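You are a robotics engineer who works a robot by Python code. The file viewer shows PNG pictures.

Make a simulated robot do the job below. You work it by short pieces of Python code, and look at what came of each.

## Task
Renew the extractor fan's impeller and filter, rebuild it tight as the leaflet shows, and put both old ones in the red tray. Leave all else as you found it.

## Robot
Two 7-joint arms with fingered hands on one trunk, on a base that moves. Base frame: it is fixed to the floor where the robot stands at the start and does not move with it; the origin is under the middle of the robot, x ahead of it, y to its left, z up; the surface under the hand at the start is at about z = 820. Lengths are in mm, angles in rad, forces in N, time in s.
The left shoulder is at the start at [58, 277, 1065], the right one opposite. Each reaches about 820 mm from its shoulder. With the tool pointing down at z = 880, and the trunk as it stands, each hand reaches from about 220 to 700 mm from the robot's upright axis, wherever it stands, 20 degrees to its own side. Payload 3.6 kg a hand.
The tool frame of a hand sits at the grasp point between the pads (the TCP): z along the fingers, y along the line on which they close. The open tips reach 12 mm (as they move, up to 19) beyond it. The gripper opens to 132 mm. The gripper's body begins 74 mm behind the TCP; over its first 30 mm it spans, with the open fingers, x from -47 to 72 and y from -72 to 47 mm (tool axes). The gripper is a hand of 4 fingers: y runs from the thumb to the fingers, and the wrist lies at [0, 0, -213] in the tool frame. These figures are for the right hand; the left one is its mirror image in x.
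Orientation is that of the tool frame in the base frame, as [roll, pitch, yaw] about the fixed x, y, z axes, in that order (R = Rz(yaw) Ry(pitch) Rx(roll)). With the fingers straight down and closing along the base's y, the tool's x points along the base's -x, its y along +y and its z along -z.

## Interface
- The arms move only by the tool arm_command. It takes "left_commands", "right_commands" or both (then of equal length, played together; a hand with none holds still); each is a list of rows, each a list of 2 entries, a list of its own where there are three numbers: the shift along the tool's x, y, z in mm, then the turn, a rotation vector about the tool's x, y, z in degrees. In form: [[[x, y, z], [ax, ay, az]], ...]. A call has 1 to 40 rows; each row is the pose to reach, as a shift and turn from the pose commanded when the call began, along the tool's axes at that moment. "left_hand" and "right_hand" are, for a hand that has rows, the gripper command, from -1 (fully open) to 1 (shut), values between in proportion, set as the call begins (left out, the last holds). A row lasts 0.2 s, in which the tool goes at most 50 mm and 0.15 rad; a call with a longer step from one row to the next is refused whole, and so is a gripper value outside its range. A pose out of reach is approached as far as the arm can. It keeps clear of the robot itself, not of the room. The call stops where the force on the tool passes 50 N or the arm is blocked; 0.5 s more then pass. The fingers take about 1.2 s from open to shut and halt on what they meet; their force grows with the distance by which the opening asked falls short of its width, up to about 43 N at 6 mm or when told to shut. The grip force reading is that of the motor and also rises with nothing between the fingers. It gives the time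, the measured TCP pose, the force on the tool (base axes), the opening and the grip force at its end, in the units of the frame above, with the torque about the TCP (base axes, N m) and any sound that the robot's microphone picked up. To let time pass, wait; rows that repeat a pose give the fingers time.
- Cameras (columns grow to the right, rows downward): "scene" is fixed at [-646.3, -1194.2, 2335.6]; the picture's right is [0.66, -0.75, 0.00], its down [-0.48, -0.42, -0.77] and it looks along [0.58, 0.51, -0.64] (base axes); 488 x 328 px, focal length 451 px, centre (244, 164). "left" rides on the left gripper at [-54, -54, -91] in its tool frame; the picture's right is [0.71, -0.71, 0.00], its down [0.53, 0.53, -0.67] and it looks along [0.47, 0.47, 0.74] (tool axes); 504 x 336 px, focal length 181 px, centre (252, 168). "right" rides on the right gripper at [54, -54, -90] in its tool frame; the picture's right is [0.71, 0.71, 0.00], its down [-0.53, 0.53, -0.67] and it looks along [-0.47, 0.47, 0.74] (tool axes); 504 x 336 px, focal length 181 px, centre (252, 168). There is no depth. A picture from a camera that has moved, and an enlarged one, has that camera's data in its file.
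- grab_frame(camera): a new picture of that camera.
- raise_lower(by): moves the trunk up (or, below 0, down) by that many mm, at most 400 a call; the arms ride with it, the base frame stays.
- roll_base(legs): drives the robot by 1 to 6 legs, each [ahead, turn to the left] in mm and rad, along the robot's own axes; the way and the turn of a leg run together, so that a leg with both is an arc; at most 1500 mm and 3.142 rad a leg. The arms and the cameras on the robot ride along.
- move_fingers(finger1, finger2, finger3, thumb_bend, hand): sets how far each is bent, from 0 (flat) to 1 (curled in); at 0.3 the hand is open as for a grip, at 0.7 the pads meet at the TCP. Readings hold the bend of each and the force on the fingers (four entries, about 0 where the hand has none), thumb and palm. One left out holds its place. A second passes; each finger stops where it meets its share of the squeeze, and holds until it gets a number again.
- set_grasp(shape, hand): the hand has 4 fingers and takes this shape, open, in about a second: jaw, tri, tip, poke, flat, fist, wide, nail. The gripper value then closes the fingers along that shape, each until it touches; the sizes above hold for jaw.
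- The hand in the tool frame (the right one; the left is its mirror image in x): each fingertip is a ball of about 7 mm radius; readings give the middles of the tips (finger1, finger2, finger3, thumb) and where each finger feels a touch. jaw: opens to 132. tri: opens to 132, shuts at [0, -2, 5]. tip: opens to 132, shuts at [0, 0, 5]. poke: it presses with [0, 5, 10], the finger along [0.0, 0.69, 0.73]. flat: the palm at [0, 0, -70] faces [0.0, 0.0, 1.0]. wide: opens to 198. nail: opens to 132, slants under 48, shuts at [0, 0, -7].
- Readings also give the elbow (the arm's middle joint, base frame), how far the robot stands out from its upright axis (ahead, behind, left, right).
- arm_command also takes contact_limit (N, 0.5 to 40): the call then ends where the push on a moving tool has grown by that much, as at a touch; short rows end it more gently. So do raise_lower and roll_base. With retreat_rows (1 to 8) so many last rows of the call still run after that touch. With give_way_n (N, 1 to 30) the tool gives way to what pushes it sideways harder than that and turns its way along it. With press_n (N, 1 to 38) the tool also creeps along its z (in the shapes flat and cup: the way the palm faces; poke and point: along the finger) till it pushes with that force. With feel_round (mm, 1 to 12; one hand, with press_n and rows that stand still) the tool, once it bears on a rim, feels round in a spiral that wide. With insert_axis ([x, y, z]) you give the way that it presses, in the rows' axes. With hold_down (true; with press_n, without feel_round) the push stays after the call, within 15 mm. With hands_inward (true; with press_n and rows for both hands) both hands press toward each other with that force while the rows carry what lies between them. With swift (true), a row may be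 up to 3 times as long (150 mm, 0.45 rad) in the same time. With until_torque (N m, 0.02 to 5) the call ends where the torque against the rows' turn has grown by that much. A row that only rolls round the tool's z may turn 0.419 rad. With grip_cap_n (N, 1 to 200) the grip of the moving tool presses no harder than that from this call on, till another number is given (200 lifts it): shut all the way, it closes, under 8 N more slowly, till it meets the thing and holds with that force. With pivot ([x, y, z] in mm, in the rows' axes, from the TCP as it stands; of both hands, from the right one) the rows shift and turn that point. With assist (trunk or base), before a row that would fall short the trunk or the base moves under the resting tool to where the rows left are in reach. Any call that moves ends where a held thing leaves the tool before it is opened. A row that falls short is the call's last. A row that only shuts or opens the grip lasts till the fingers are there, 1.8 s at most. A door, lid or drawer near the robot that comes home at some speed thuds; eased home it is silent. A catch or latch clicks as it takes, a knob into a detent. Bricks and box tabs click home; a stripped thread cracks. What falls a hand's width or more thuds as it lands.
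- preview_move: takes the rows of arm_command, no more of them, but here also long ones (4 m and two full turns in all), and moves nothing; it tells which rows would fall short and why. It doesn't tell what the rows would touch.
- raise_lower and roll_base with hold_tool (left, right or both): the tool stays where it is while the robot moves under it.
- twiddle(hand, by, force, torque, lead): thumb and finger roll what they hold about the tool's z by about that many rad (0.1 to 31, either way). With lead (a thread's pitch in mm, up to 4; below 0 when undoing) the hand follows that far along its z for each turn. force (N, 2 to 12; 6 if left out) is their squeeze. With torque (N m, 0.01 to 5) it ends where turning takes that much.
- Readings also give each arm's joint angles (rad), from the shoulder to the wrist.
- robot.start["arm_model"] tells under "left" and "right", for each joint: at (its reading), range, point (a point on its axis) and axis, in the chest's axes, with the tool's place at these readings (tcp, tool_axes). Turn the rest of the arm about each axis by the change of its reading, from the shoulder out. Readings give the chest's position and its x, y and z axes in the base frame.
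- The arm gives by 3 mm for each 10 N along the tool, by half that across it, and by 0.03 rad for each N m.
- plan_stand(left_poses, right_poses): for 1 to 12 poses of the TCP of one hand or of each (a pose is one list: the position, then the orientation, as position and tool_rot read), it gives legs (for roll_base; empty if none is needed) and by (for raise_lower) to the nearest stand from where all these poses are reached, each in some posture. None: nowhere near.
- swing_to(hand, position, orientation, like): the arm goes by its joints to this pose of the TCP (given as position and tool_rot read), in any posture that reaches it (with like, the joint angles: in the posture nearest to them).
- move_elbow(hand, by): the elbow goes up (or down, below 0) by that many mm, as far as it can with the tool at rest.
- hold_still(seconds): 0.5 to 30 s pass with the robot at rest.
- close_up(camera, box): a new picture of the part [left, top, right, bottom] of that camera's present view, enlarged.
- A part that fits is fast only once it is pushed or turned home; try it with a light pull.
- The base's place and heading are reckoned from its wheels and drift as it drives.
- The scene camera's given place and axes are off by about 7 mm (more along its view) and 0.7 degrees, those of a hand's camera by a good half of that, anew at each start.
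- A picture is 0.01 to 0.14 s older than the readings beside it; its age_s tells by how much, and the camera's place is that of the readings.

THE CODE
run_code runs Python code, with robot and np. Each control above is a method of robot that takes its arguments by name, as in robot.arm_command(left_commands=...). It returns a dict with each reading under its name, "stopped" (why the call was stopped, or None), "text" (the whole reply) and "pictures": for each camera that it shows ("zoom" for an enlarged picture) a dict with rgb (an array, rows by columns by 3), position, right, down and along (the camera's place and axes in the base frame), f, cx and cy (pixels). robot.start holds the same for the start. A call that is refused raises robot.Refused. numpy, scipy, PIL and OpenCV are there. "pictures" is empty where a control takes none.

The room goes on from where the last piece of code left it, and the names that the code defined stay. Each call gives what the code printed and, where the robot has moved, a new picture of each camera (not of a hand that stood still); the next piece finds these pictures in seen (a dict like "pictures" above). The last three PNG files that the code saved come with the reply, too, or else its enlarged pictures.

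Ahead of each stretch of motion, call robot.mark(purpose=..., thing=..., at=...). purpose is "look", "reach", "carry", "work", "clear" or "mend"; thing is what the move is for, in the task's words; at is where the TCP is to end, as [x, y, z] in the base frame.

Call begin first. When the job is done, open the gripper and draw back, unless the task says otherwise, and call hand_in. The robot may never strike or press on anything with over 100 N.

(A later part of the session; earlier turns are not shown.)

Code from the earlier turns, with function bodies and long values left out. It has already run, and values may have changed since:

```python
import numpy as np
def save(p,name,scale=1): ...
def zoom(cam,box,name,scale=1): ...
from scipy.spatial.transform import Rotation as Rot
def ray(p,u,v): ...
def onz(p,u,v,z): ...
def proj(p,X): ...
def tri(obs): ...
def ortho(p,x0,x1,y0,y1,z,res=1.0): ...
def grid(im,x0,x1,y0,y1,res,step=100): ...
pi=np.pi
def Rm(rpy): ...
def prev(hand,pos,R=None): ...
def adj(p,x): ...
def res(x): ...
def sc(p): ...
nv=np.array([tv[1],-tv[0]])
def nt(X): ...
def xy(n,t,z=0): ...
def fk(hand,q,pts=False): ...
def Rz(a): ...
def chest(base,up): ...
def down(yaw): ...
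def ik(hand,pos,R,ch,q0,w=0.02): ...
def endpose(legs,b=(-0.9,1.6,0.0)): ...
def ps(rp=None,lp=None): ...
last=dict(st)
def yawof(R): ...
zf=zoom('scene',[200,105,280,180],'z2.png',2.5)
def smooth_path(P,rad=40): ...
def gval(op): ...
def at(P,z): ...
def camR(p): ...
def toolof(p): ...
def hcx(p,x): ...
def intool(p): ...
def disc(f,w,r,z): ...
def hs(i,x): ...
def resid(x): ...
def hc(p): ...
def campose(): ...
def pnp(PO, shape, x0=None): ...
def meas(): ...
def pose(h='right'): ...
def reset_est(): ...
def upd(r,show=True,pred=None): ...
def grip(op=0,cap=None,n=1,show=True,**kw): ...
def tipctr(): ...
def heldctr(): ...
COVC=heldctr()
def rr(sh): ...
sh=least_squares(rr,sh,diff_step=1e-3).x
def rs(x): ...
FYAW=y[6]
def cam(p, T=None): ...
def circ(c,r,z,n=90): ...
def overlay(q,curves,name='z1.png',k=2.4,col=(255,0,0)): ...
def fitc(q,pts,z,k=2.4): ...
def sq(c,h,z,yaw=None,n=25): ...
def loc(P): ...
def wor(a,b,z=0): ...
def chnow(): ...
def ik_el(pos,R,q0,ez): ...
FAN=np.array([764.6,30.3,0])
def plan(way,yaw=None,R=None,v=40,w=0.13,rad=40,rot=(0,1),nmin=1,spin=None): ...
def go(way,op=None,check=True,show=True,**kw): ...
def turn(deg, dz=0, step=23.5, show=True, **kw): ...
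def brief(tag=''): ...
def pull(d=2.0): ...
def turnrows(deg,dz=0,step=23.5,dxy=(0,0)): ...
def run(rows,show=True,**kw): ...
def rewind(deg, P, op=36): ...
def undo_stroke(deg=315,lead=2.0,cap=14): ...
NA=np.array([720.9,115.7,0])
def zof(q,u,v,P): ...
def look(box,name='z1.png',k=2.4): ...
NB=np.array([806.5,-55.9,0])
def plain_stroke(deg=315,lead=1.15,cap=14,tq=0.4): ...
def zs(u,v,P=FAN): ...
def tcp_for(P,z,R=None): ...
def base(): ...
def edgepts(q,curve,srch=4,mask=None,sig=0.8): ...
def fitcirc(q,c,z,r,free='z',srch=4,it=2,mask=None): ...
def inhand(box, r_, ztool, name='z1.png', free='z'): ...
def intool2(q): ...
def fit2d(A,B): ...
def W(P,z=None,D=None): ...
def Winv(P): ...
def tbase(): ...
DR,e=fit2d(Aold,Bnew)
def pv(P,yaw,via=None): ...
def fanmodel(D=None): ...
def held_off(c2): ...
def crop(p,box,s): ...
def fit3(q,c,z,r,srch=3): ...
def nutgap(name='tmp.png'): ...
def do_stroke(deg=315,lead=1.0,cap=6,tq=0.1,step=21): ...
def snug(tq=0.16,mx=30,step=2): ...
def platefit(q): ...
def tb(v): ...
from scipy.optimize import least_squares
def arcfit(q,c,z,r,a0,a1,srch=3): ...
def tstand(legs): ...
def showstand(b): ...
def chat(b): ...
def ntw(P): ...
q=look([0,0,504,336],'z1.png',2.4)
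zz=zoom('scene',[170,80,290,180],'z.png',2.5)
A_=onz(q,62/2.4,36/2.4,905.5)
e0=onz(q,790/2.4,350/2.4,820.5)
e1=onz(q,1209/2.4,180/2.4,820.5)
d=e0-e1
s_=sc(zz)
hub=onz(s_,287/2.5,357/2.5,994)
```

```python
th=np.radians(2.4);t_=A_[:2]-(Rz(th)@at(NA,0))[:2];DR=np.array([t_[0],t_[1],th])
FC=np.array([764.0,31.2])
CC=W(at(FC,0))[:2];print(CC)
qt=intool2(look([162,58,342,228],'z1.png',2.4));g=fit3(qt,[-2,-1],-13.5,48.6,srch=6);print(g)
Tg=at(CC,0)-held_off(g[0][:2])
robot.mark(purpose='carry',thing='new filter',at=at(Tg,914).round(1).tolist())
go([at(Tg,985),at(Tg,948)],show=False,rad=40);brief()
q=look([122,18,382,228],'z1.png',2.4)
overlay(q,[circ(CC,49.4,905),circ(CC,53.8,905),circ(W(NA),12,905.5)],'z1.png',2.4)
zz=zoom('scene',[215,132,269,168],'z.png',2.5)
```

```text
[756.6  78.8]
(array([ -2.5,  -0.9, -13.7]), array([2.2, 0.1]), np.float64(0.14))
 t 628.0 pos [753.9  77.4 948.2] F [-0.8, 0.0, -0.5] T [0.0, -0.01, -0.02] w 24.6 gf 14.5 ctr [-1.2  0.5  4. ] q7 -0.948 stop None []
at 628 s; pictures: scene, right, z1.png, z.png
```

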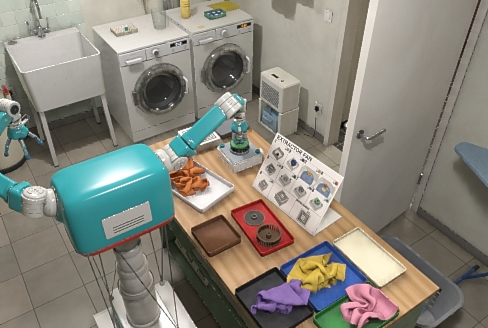

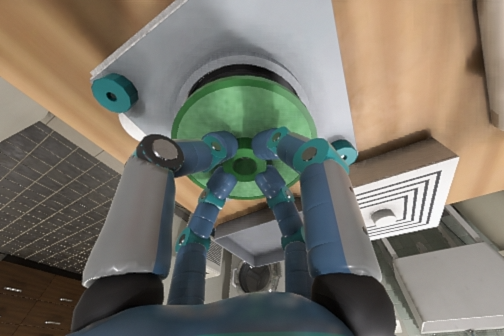

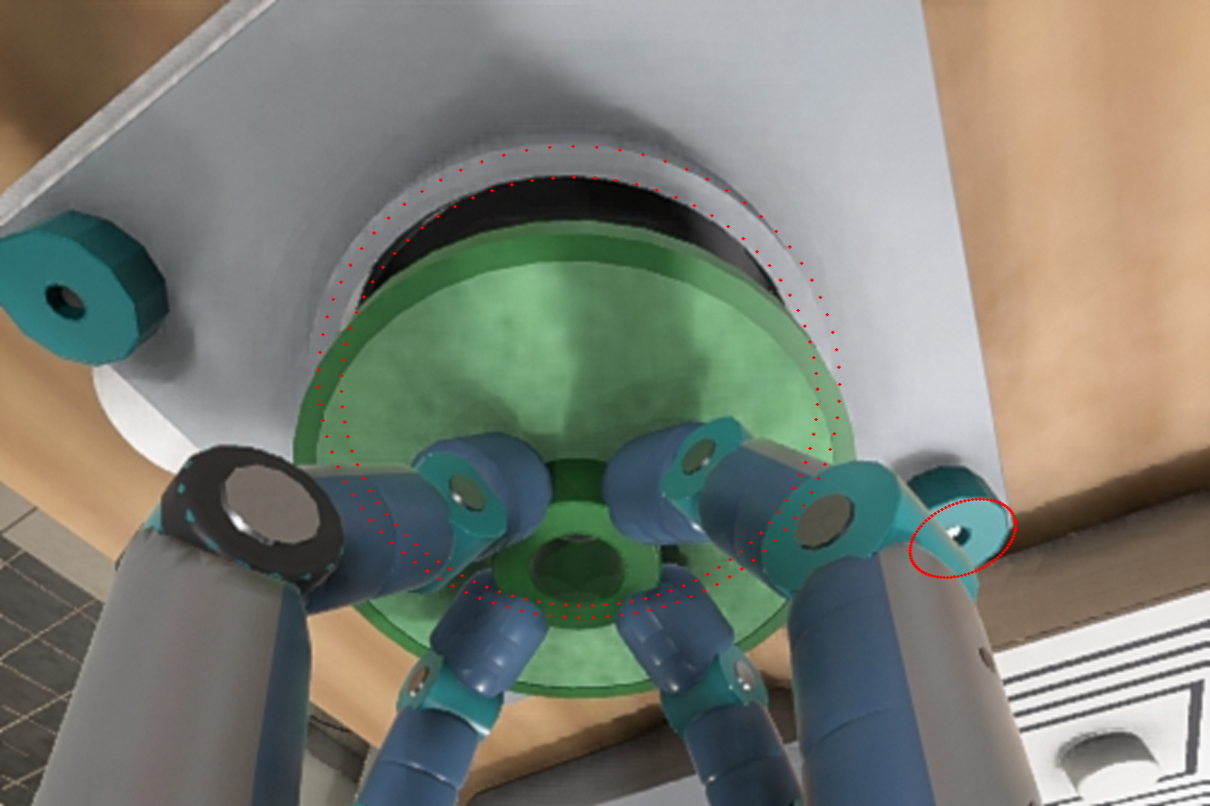

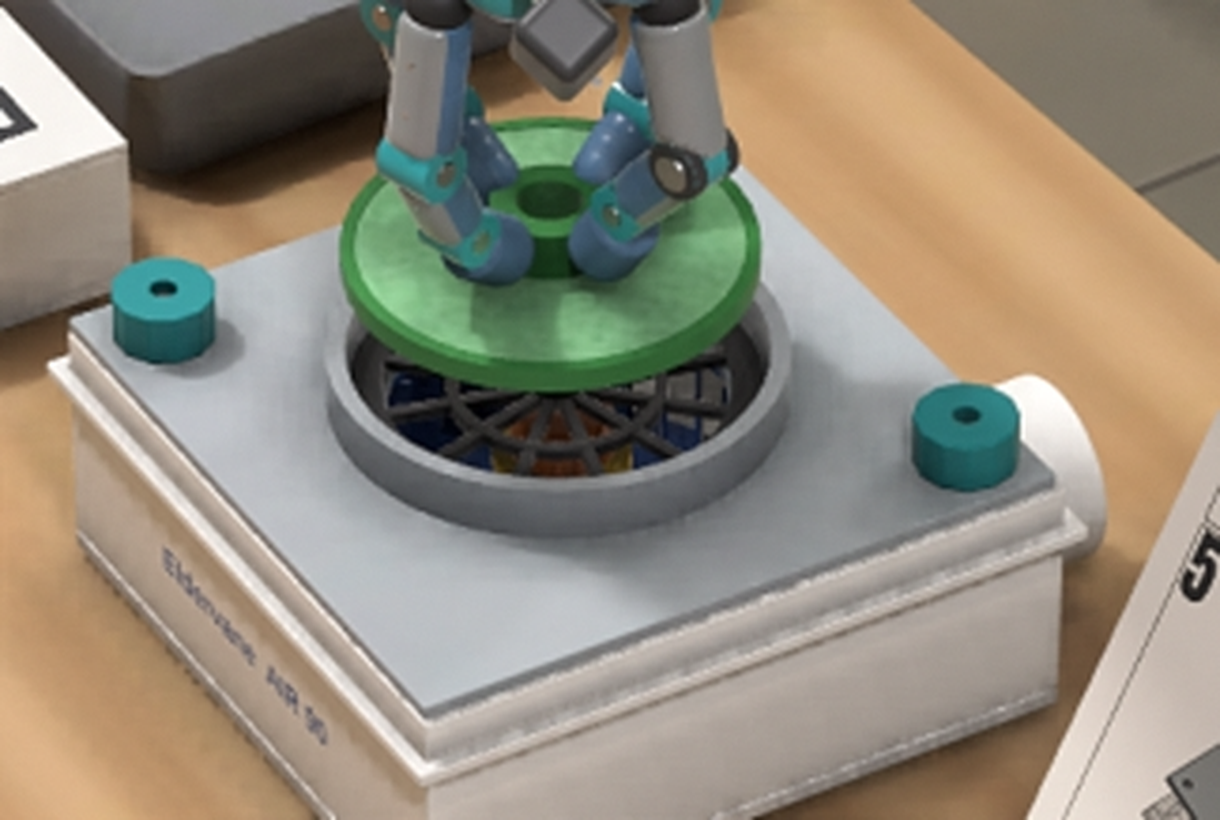

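```python
cp=np.array(q['position'])-at(CC,0);ang=np.degrees(np.arctan2(cp[1],cp[0]))
a1=arcfit(q,CC+[1,-1],905,53.8,ang-70,ang+70);print(a1)
a2=arcfit(q,CC+[1,-1],905,49.3,ang-50,ang+50);print(a2)
nb=onz(q,66/2.4,302/2.4,905.5);na=onz(q,957/2.4,537/2.4,905.5);print(na,nb,(na+nb)/2,np.linalg.norm(na-nb),np.degrees(np.arctan2(*(nb-na)[1::-1])),np.degrees(np.arctan2(*(NB-NA)[1::-1])))
pT=q['T'][0];print(pT,pose()[0])
hb=fitcirc(q,onz(q,577/2.4,568/2.4,pT[2]-1),pT[2]-1,7.7,'r',3);print('bore',hb)
# inner edge of the filter's rim ring lies in the top plane
rin=fitcirc(q,hb[0],pT[2]-13.2,44,'r',4);print('ring',rin)
print(fit3(q,rin[0],pT[2]-13.2,rin[2],srch=3))
print(heldctr())
overlay(q,[circ(a2[0],49.3,905),circ(a2[0],53.8,905),circ(rin[0],rin[2],rin[1]),circ(hb[0],hb[2],hb[1])],'z1.png',2.4)
z2=zoom('scene',[228,133,252,153],'z.png',2.5);s_=sc(z2)
cs=fitcirc(s_,[764.3,32],905,53.7,'r',3);print('collar',cs)
rs_=fitcirc(s_,[764,32],pT[2]-13.2,44,'r',8,it=3);print('ring scene',rs_)
overlay(s_,[circ(cs[0],cs[2],905),circ(rs_[0],rs_[2],rs_[1])],'z.png',2.5)
```

```text
(array([757.6,  77.1]), 57, np.float64(0.1))
(array([757.7,  77.3]), 59, np.float64(0.08))
[710.5 159.6 905.5] [804.4  -7.2 905.5] [757.4  76.2 905.5] 191.36613011566746 -60.62705083353538 -63.4883963629349
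[753.7  77.3 948.6] [754.   77.6 948.1]
bore (array([756.5,  79. ]), np.float64(947.57), np.float64(7.86), 118, 0.15)
ring (array([756.7,  78.5]), np.float64(935.37), np.float64(45.37), 97, 0.1)
(array([756.6,  78.6, 935.2]), array([-0.1, -0.5]), np.float64(0.08))
[755.2  78.1 944.1]
collar (array([764.3,  32. ]), 905, np.float64(53.58), 67, 0.1)
ring scene (array([762.7,  32.9]), np.float64(935.37), np.float64(44.41), 110, 0.18)
at 628 s; pictures: z1.png, z.png
```

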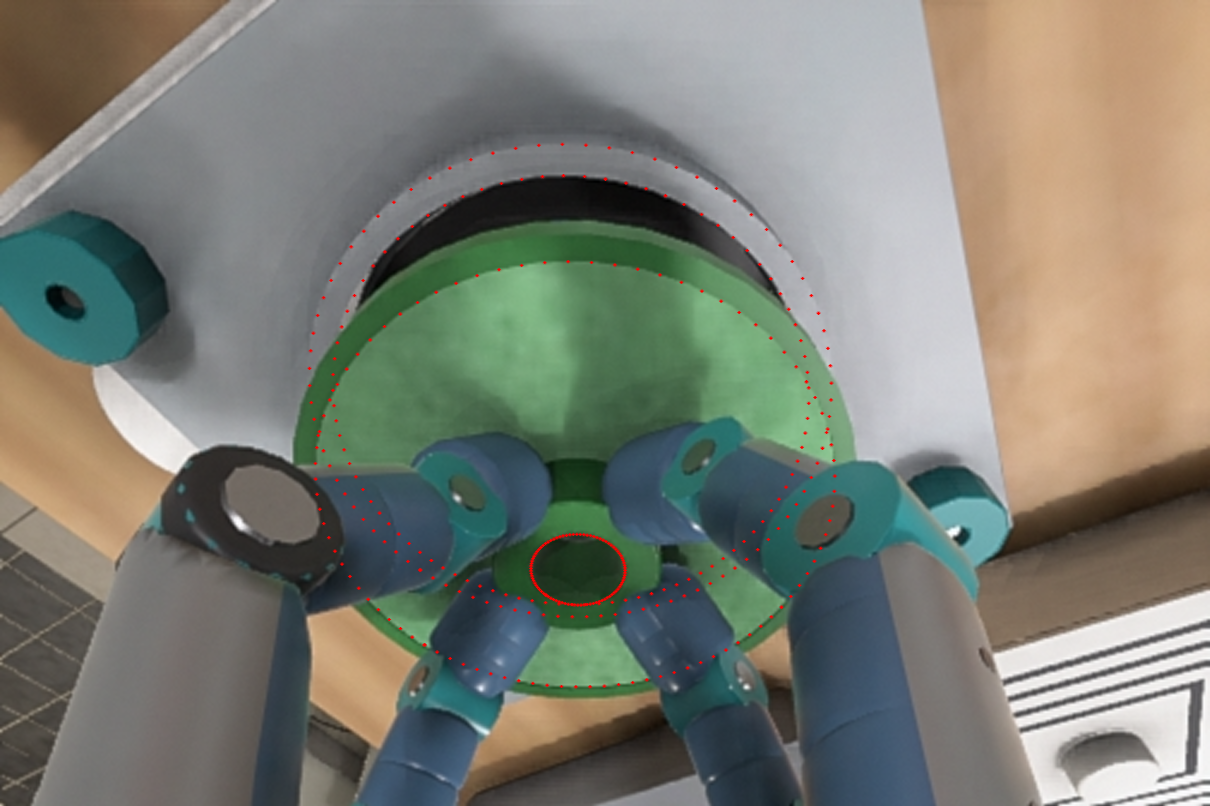

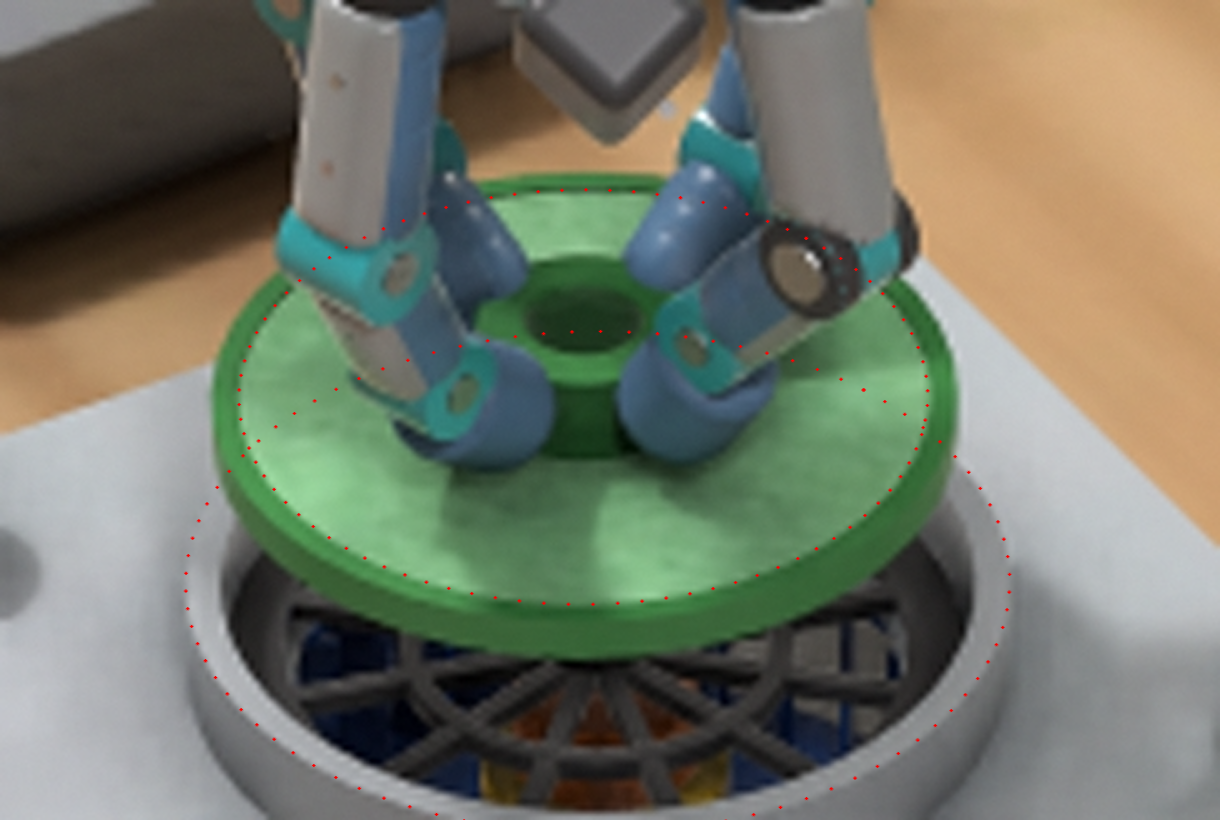

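```python
p=pose()[0];T=p+[1.3,-1.3,0]
go([at(T,936),at(T,910)],v=7,rad=5,show=False,contact_limit=4);brief('contact')
zz=zoom('scene',[215,132,269,168],'z.png',2.5)
q=look([162,48,342,228],'z1.png',2.4)
```

```text
contact t 630.3 pos [756.2  77.3 913. ] F [0.4, -0.1, 4.5] T [-0.02, 0.04, -0.02] w 24.6 gf 15.1 ctr [-1.2  0.5  4. ] q7 -0.932 stop None []
at 630 s; pictures: scene, right, z.png, z1.png
```

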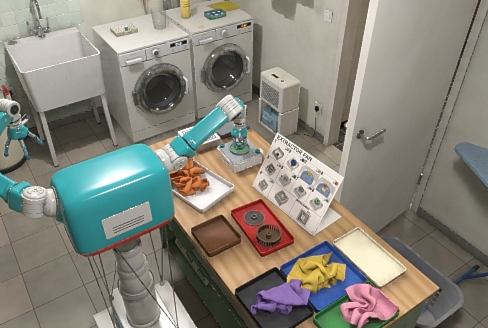

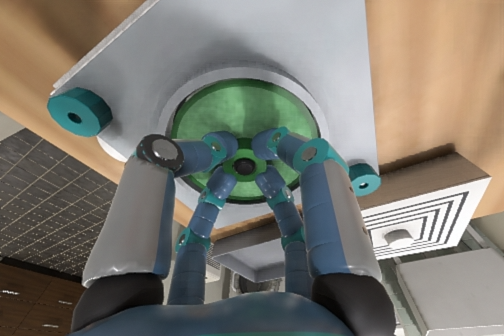

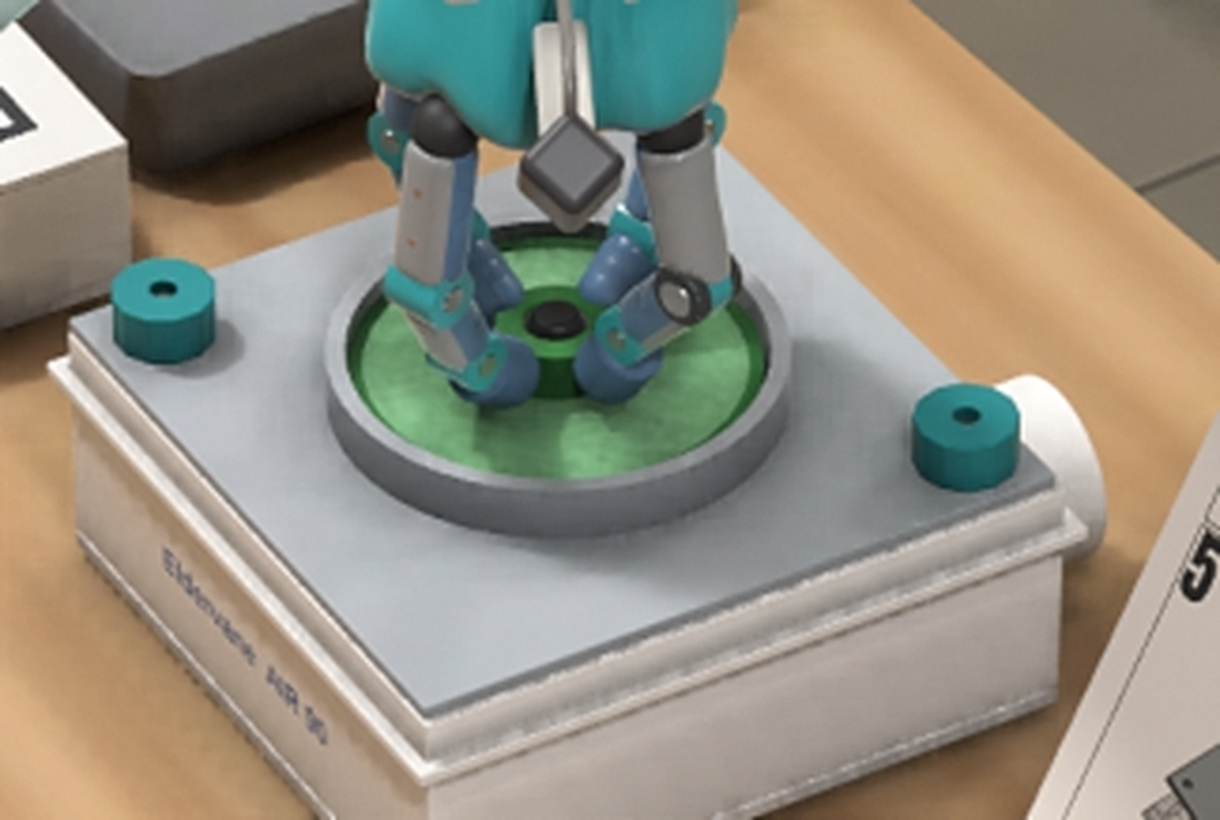

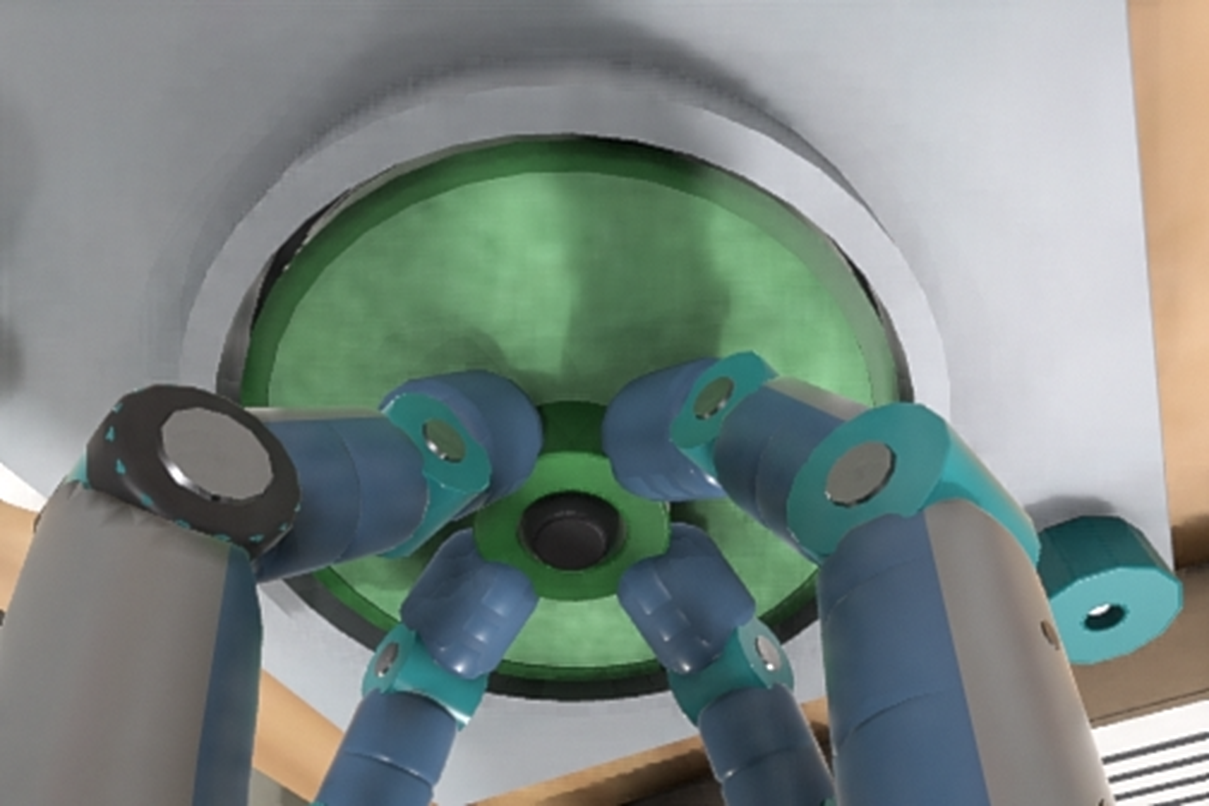

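```python
DR,err=fit2d([NA,NB],[na,nb]);print(DR[:2],np.degrees(DR[2]),err)
p=pose()[0]
robot.mark(purpose='clear',thing='new filter',at=at(p,950).round(1).tolist())
run([[[0,0,-3.5],[0,0,0]]]*3,show=False,right_hand=gval(56));brief('released')
CV=W(COVC);print(CV)
robot.mark(purpose='reach',thing='cover',at=at(CV,877).round(1).tolist())
p=pose()[0]
go([at(p,965),at(CV,960),at(CV,920)],yaw=160,rot=(0.1,0.9),show=False);brief()
q=look([0,0,504,336],'z1.png',2.4)
zz=zoom('scene',[215,132,269,168],'z.png',2.5)
```

```text
[-3.8  8.2] 2.861345529399522 [0.2 0.2]
released t 631.4 pos [755.3  77.8 914.7] F [-0.4, 0.0, 0.6] T [-0.01, 0.0, 0.03] w 55.2 gf 0.0 ctr [-0.6 -0.7  5. ] q7 -0.932 stop None []
[721.7 355.8 872. ]
 t 634.0 pos [720.7 357.6 919.6] F [-0.3, -0.1, 0.1] T [-0.02, 0.02, 0.01] w 54.8 gf 0.0 ctr [-0.2  0.9  5.4] q7 -0.009 stop None []
at 634 s; pictures: scene, right, z1.png, z.png
```

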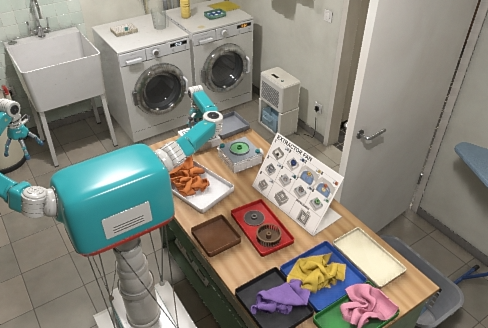

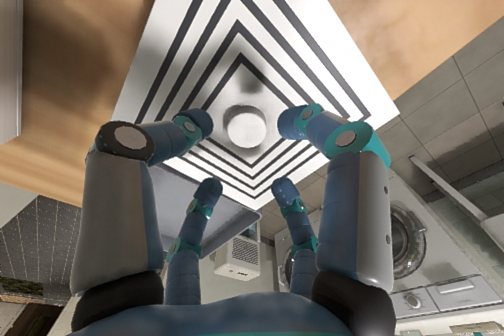

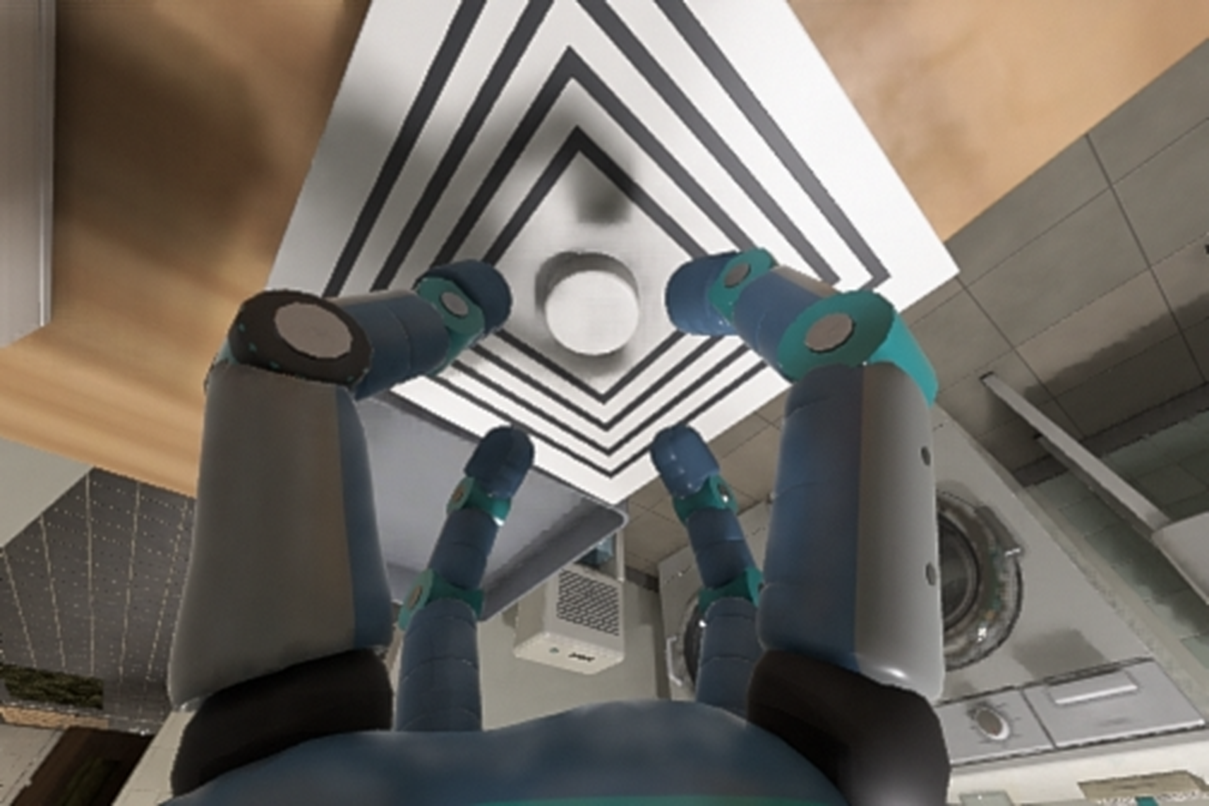

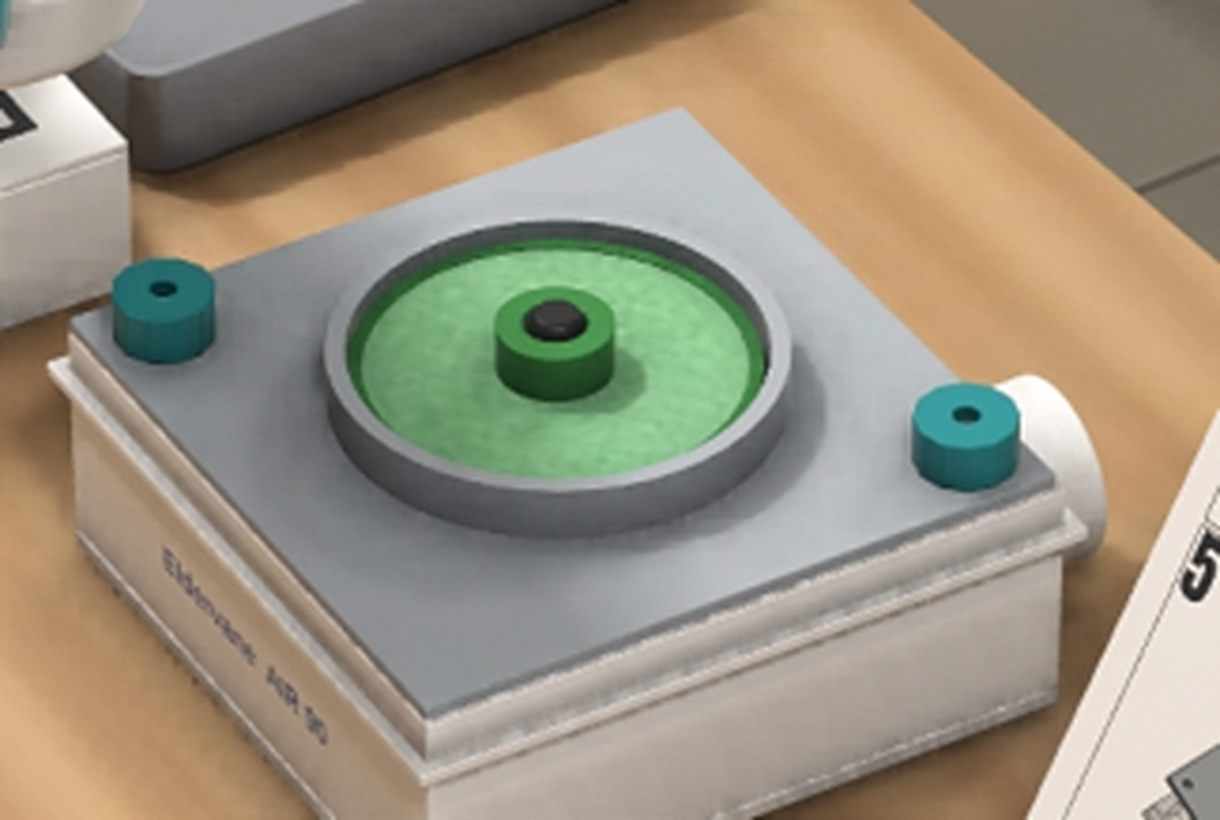

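```python
print(sh,[round(hs(i,sh),2) for i in range(9)])
def Rof(x): return Rot.from_rotvec([x[4],x[5],0]).as_matrix()@Rz(x[3])
def covlines(x,idx=range(8),n=25,HS=None):
    L=[]
    for i in idx:
        h=hs(i,sh) if HS is None else HS[i];u=np.linspace(-h+3,h-3,n)
        for k in range(4):
            L.append((i,k,np.c_[u*0+h,u,u*0]@Rz(k*pi/2).T@Rof(x).T+x[:3]))
    return L
x0=np.array([CV[0]+1,CV[1],865,FYAW+DR[2],0,0])
overlay(q,[l for _,_,l in covlines(x0,range(9))],'z1.png',2.4)
print(onz(q,592/2.4,311/2.4,879),onz(q,958/2.4,272/2.4,865),onz(q,613/2.4,504/2.4,865),onz(q,577/2.4,125/2.4,865),onz(q,605/2.4,402/2.4,865))
```

```text
[31.8 12.   4.6] [np.float64(31.82), np.float64(36.38), np.float64(43.78), np.float64(48.34), np.float64(55.74), np.float64(60.3), np.float64(67.7), np.float64(72.26), 88]
[720.9 355.6 879. ] [661.4 467.3 865. ] [833.1 417.6 865. ] [676.8 331.3 865. ] [766.9 381.8 865. ]
at 634 s; pictures: z1.png
```

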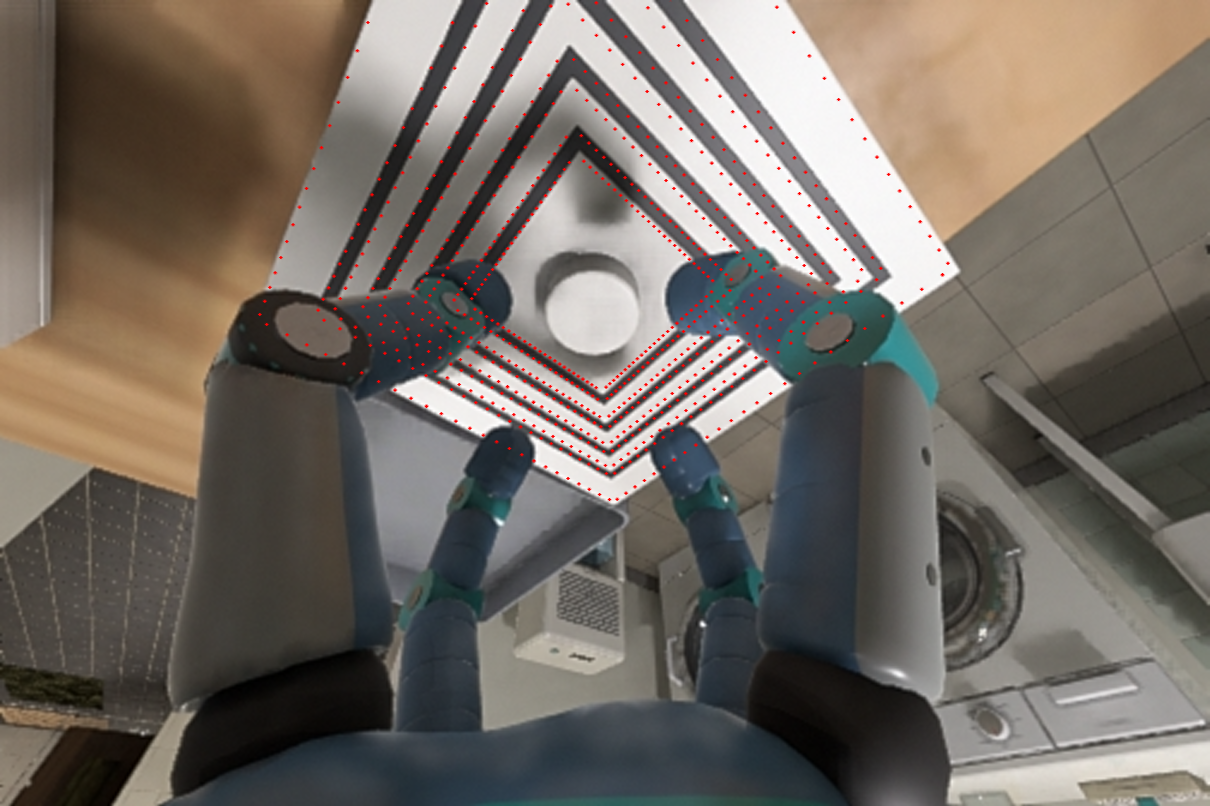

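```python
from scipy.ndimage import gaussian_filter,map_coordinates
def covfit(q,x0,free=(0,1,2,3,4,5),srch=(3,1.5,1.0),idx=range(8),verbose=True):
    im=gaussian_filter(np.asarray(q['rgb']).astype(float).mean(-1),0.6);x=np.array(x0,float);free=list(free)
    for sr in srch:
        D=[];s=np.linspace(-sr,sr,41)
        for i in idx:
            h=hs(i,sh);sg=-1 if i%2==0 else 1
            for k in range(4):
                for u in np.linspace(-h+3,h-3,21):
                    P=np.c_[h+s,s*0+u,s*0]@Rz(k*pi/2).T@Rof(x).T+x[:3];uv=proj(q,P)-0.5
                    if uv.min()<1 or uv[:,0].max()>im.shape[1]-2 or uv[:,1].max()>im.shape[0]-2: continue
                    v=map_coordinates(im,[uv[:,1],uv[:,0]],order=3,prefilter=False);g=sg*np.gradient(v);j=int(np.argmax(g))
                    if 0<j<len(s)-1 and sg*(v[-1]-v[0])>45: D.append((k,h,*(uv[j]+0.5)))
        D=np.array(D);rays=np.array([ray(q,u,v)[1] for u,v in D[:,2:]]);o=np.array(q['position'])
        ax=np.c_[np.cos(D[:,0]*pi/2),np.sin(D[:,0]*pi/2),D[:,0]*0]
        def f(y):
            xx=x.copy();xx[free]=y;R=Rof(xx);n=R[:,2]
            X=o+rays*(((xx[:3]-o)@n)/(rays@n))[:,None]
            return (((X-xx[:3])@R)*ax).sum(1)-D[:,1]
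        r_=least_squares(f,x[free],loss='cauchy',f_scale=0.25,x_scale=np.array([1,1,1,.01,.01,.01])[free]);x[free]=r_.x
    if verbose: print('cover',x[:3].round(2).tolist(),'yaw %.2f tilt'%np.degrees(x[3]),np.degrees(x[4:]).round(2).tolist(),len(D),np.median(np.abs(r_.fun)).round(2))
    return x
xc=covfit(q,[721.6,356.6,866,FYAW+DR[2],0,0]);print('want yaw',np.degrees(FYAW+DR[2]))
xc2=covfit(q,[721.6,356.6,865,FYAW+DR[2],0,0],free=(0,1,3))
overlay(q,[l for _,_,l in covlines(xc,range(9))],'z1.png',2.4)
print(q['T'][0],pose()[0])
```

```text
cover [721.3, 356.19, 867.82] yaw -15.96 tilt [0.24, -0.31] 496 0.1
want yaw -15.563906676040773
cover [721.37, 356.05, 865.0] yaw -15.93 tilt [0.0, 0.0] 270 0.15
[721.3 356.4 920.4] [721.4 356.3 919.9]
at 634 s; pictures: z1.png
```

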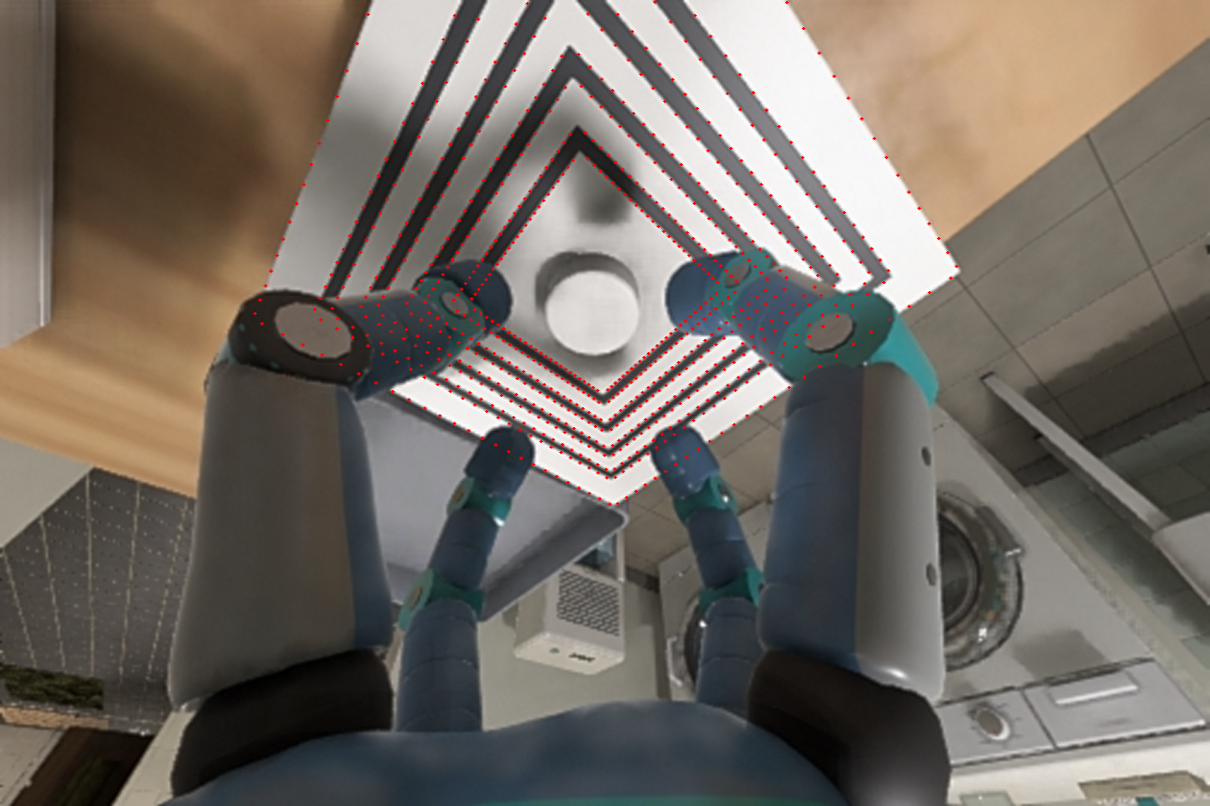

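```python
CV2=np.array([721.3,356.1])
go([tcp_for(CV2,878.3)],v=15,show=False,contact_limit=5);brief('down')
if abs(last['right_contact_force'][2])<1.6:
    grip(0,cap=25,n=4,show=False);brief('grip')
for k in ['right_finger forces','right_touch']: print(k,last[k])
q=look([0,0,504,336],'z1.png',2.4)
pT=q['T'][0]
xc=covfit(q,[721.3,356.1,866.5,np.radians(-15.95),0,0]);print(pT)
overlay(q,[l for _,_,l in covlines(xc,range(9))],'z1.png',2.4)
```

```text
down t 636.4 pos [721.8 355.4 878.5] F [0.8, -0.3, -0.8] T [0.05, 0.0, 0.01] w 54.8 gf 0.1 ctr [-0.2  0.9  5.4] q7 -0.016 stop None []
grip t 638.1 pos [721.9 355.4 878.3] F [0.3, 0.4, -0.3] T [0.0, -0.01, -0.03] w 24.4 gf 17.4 ctr [1.1 0.8 5.2] q7 -0.016 stop None []
right_finger forces [15.1, 16.5, 16.3, 0.0, 16.7, 0.0]
right_touch [[16.3, -0.7, 4.8], [-0.3, 17.7, 5.8], [-14.6, -0.3, 5.8], [0.5, -13.2, 5.3]]
cover [720.83, 356.55, 867.13] yaw -15.64 tilt [0.14, -0.1] 381 0.05
[721.  355.6 878.6]
at 638 s; pictures: scene, right, z1.png
```

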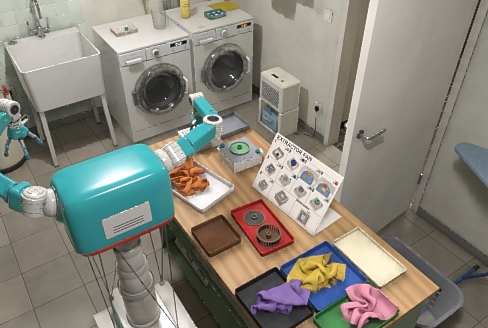

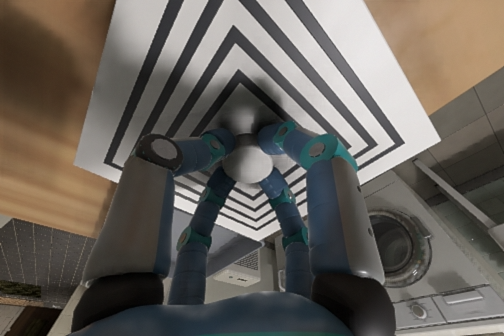

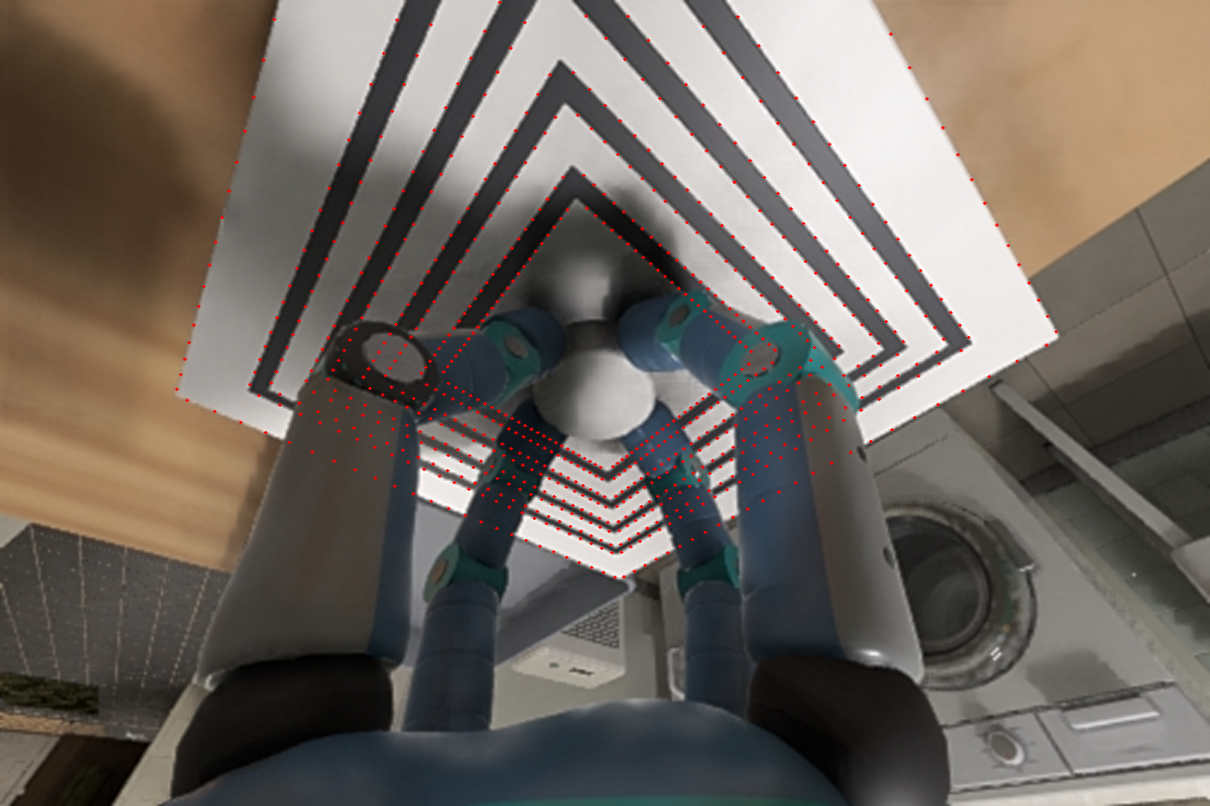

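```python
HC_=np.array([757.8,76.3])
offc=at(xc[:2]-pT[:2],0)
Tg=at(HC_,0)-offc
robot.mark(purpose='carry',thing='cover',at=at(Tg,935).round(1).tolist())
p=pose()[0]
go([at(p,1005),at(Tg,1005),at(Tg,968)],rad=30,show=False,contact_limit=None) if False else go([at(p,1005),at(Tg,1005),at(Tg,976)],rad=25,show=False)
brief()
q=look([0,0,504,336],'z1.png',2.4);pT=q['T'][0]
xh=covfit(q,[pT[0]+offc[0],pT[1]+offc[1],pT[2]-11.5,np.radians(-15.64),0,0]);print(pT)
zz=zoom('scene',[200,105,280,180],'z.png',2.5)
```

```text
t 641.1 pos [758.3  75.5 975.5] F [0.0, -0.6, -2.1] T [-0.03, 0.0, 0.0] w 24.4 gf 25.4 ctr [0.6 0.9 5. ] q7 -0.585 stop None []
cover [757.68, 76.29, 964.0] yaw -14.68 tilt [-0.09, 0.34] 416 0.05
[757.8  75.4 975.6]
at 641 s; pictures: scene, right, z1.png, z.png
```

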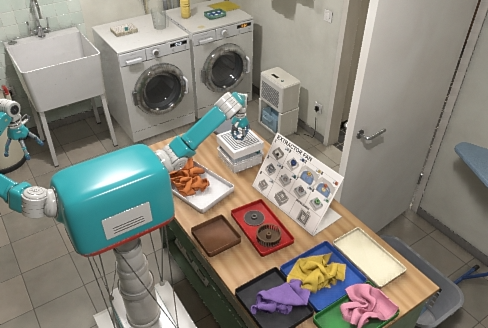

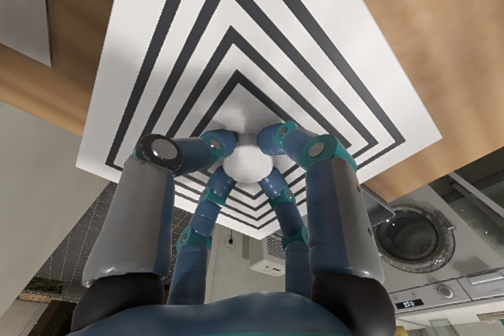

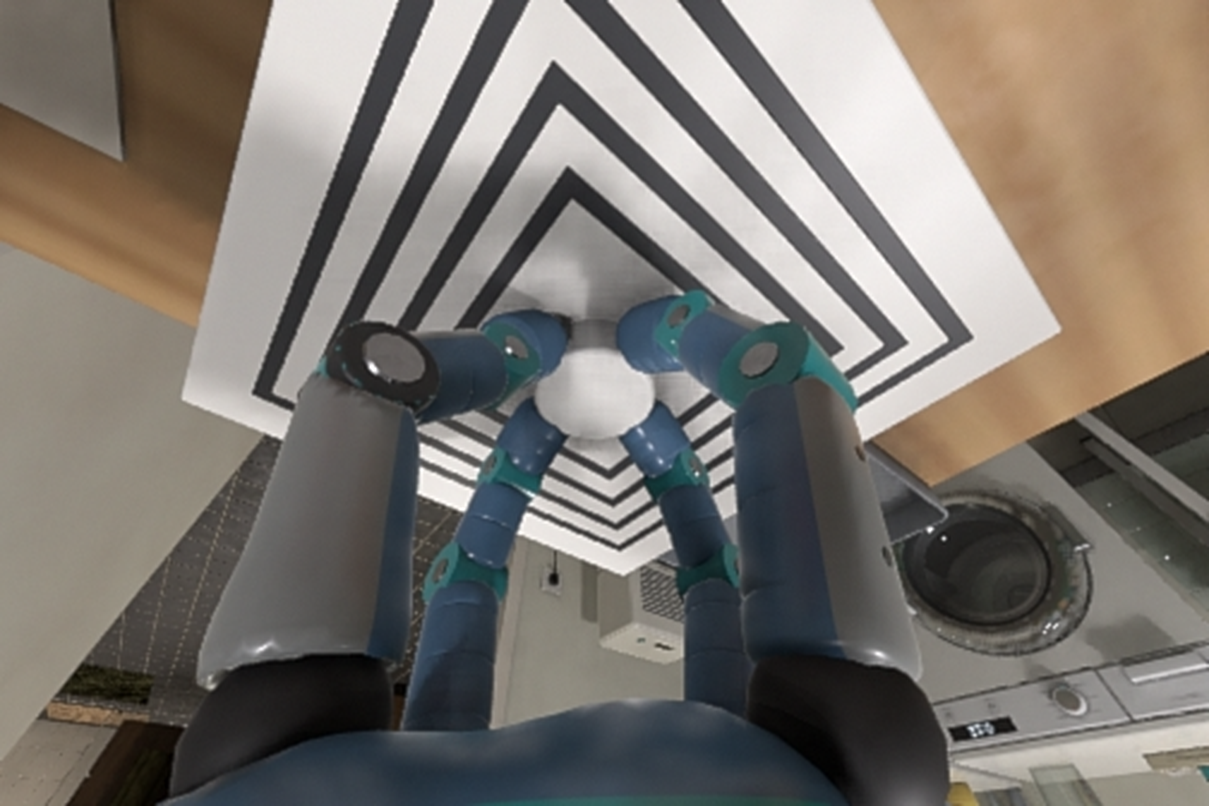

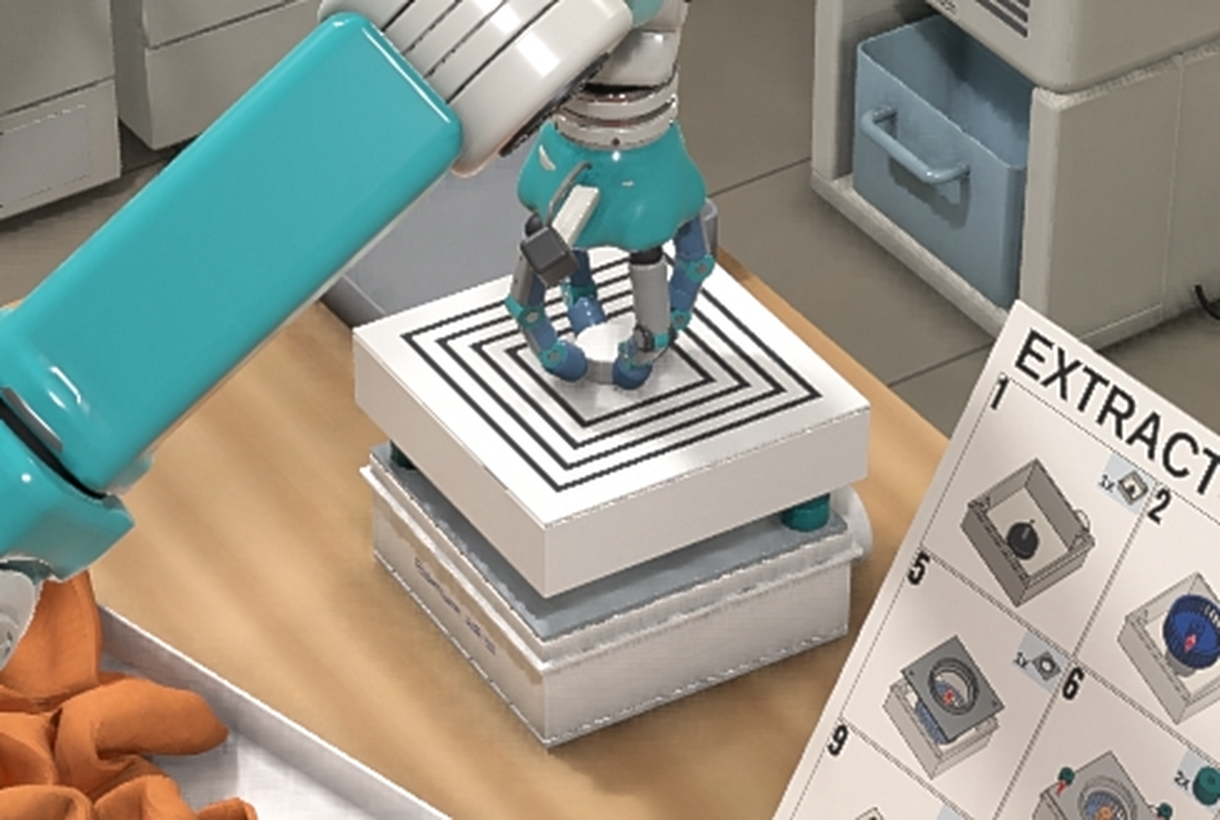

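```python
s0=sc(zf);s1=sc(zz)
def initfrom(s,corners,z):
    P=np.array([onz(s,u/2.5,v/2.5,z) for u,v in corners]);return P
P0=initfrom(s0,[(358,398),(672,288),(865,473),(542,596)],921.5);print(P0,P0.mean(0))
xo=covfit(s0,[*P0.mean(0),FYAW,0,0],free=(0,1,3),srch=(2.5,2,1.5))
dz=pT[2]-878.5-(921.5-865.0)
print('dz',dz)
zc=921.5+dz
P1=initfrom(s1,[(355,328),(870,405),(545,527)],zc);print(P1)
xn=covfit(s1,[*(0.5*(P1[0]+P1[1])),FYAW,0,0],free=(0,1,3),srch=(2.5,2,1.5))
print('diff',xo[:2]-xn[:2],np.degrees(xo[3]-xn[3]))
z2=zoom('scene',[215,132,269,168],'z.png',2.5)
save(zf,'z1.png',2.5)
```

```text
[[708.6 140.9 921.5]
 [875.1  85.3 921.5]
 [820.3 -79.8 921.5]
 [653.2 -25.2 921.5]] [764.3  30.3 921.5]
cover [764.4, 30.78, 921.5] yaw -18.77 tilt [0.0, 0.0] 672 0.26
dz 40.566199418652786
[[709.2 141.6 962.1]
 [820.2 -81.2 962.1]
 [653.8 -27.1 962.1]]
cover [765.09, 30.74, 962.07] yaw -18.15 tilt [0.0, 0.0] 525 0.34
diff [-0.7  0. ] -0.614494712426978
at 641 s; pictures: z.png, z1.png
```

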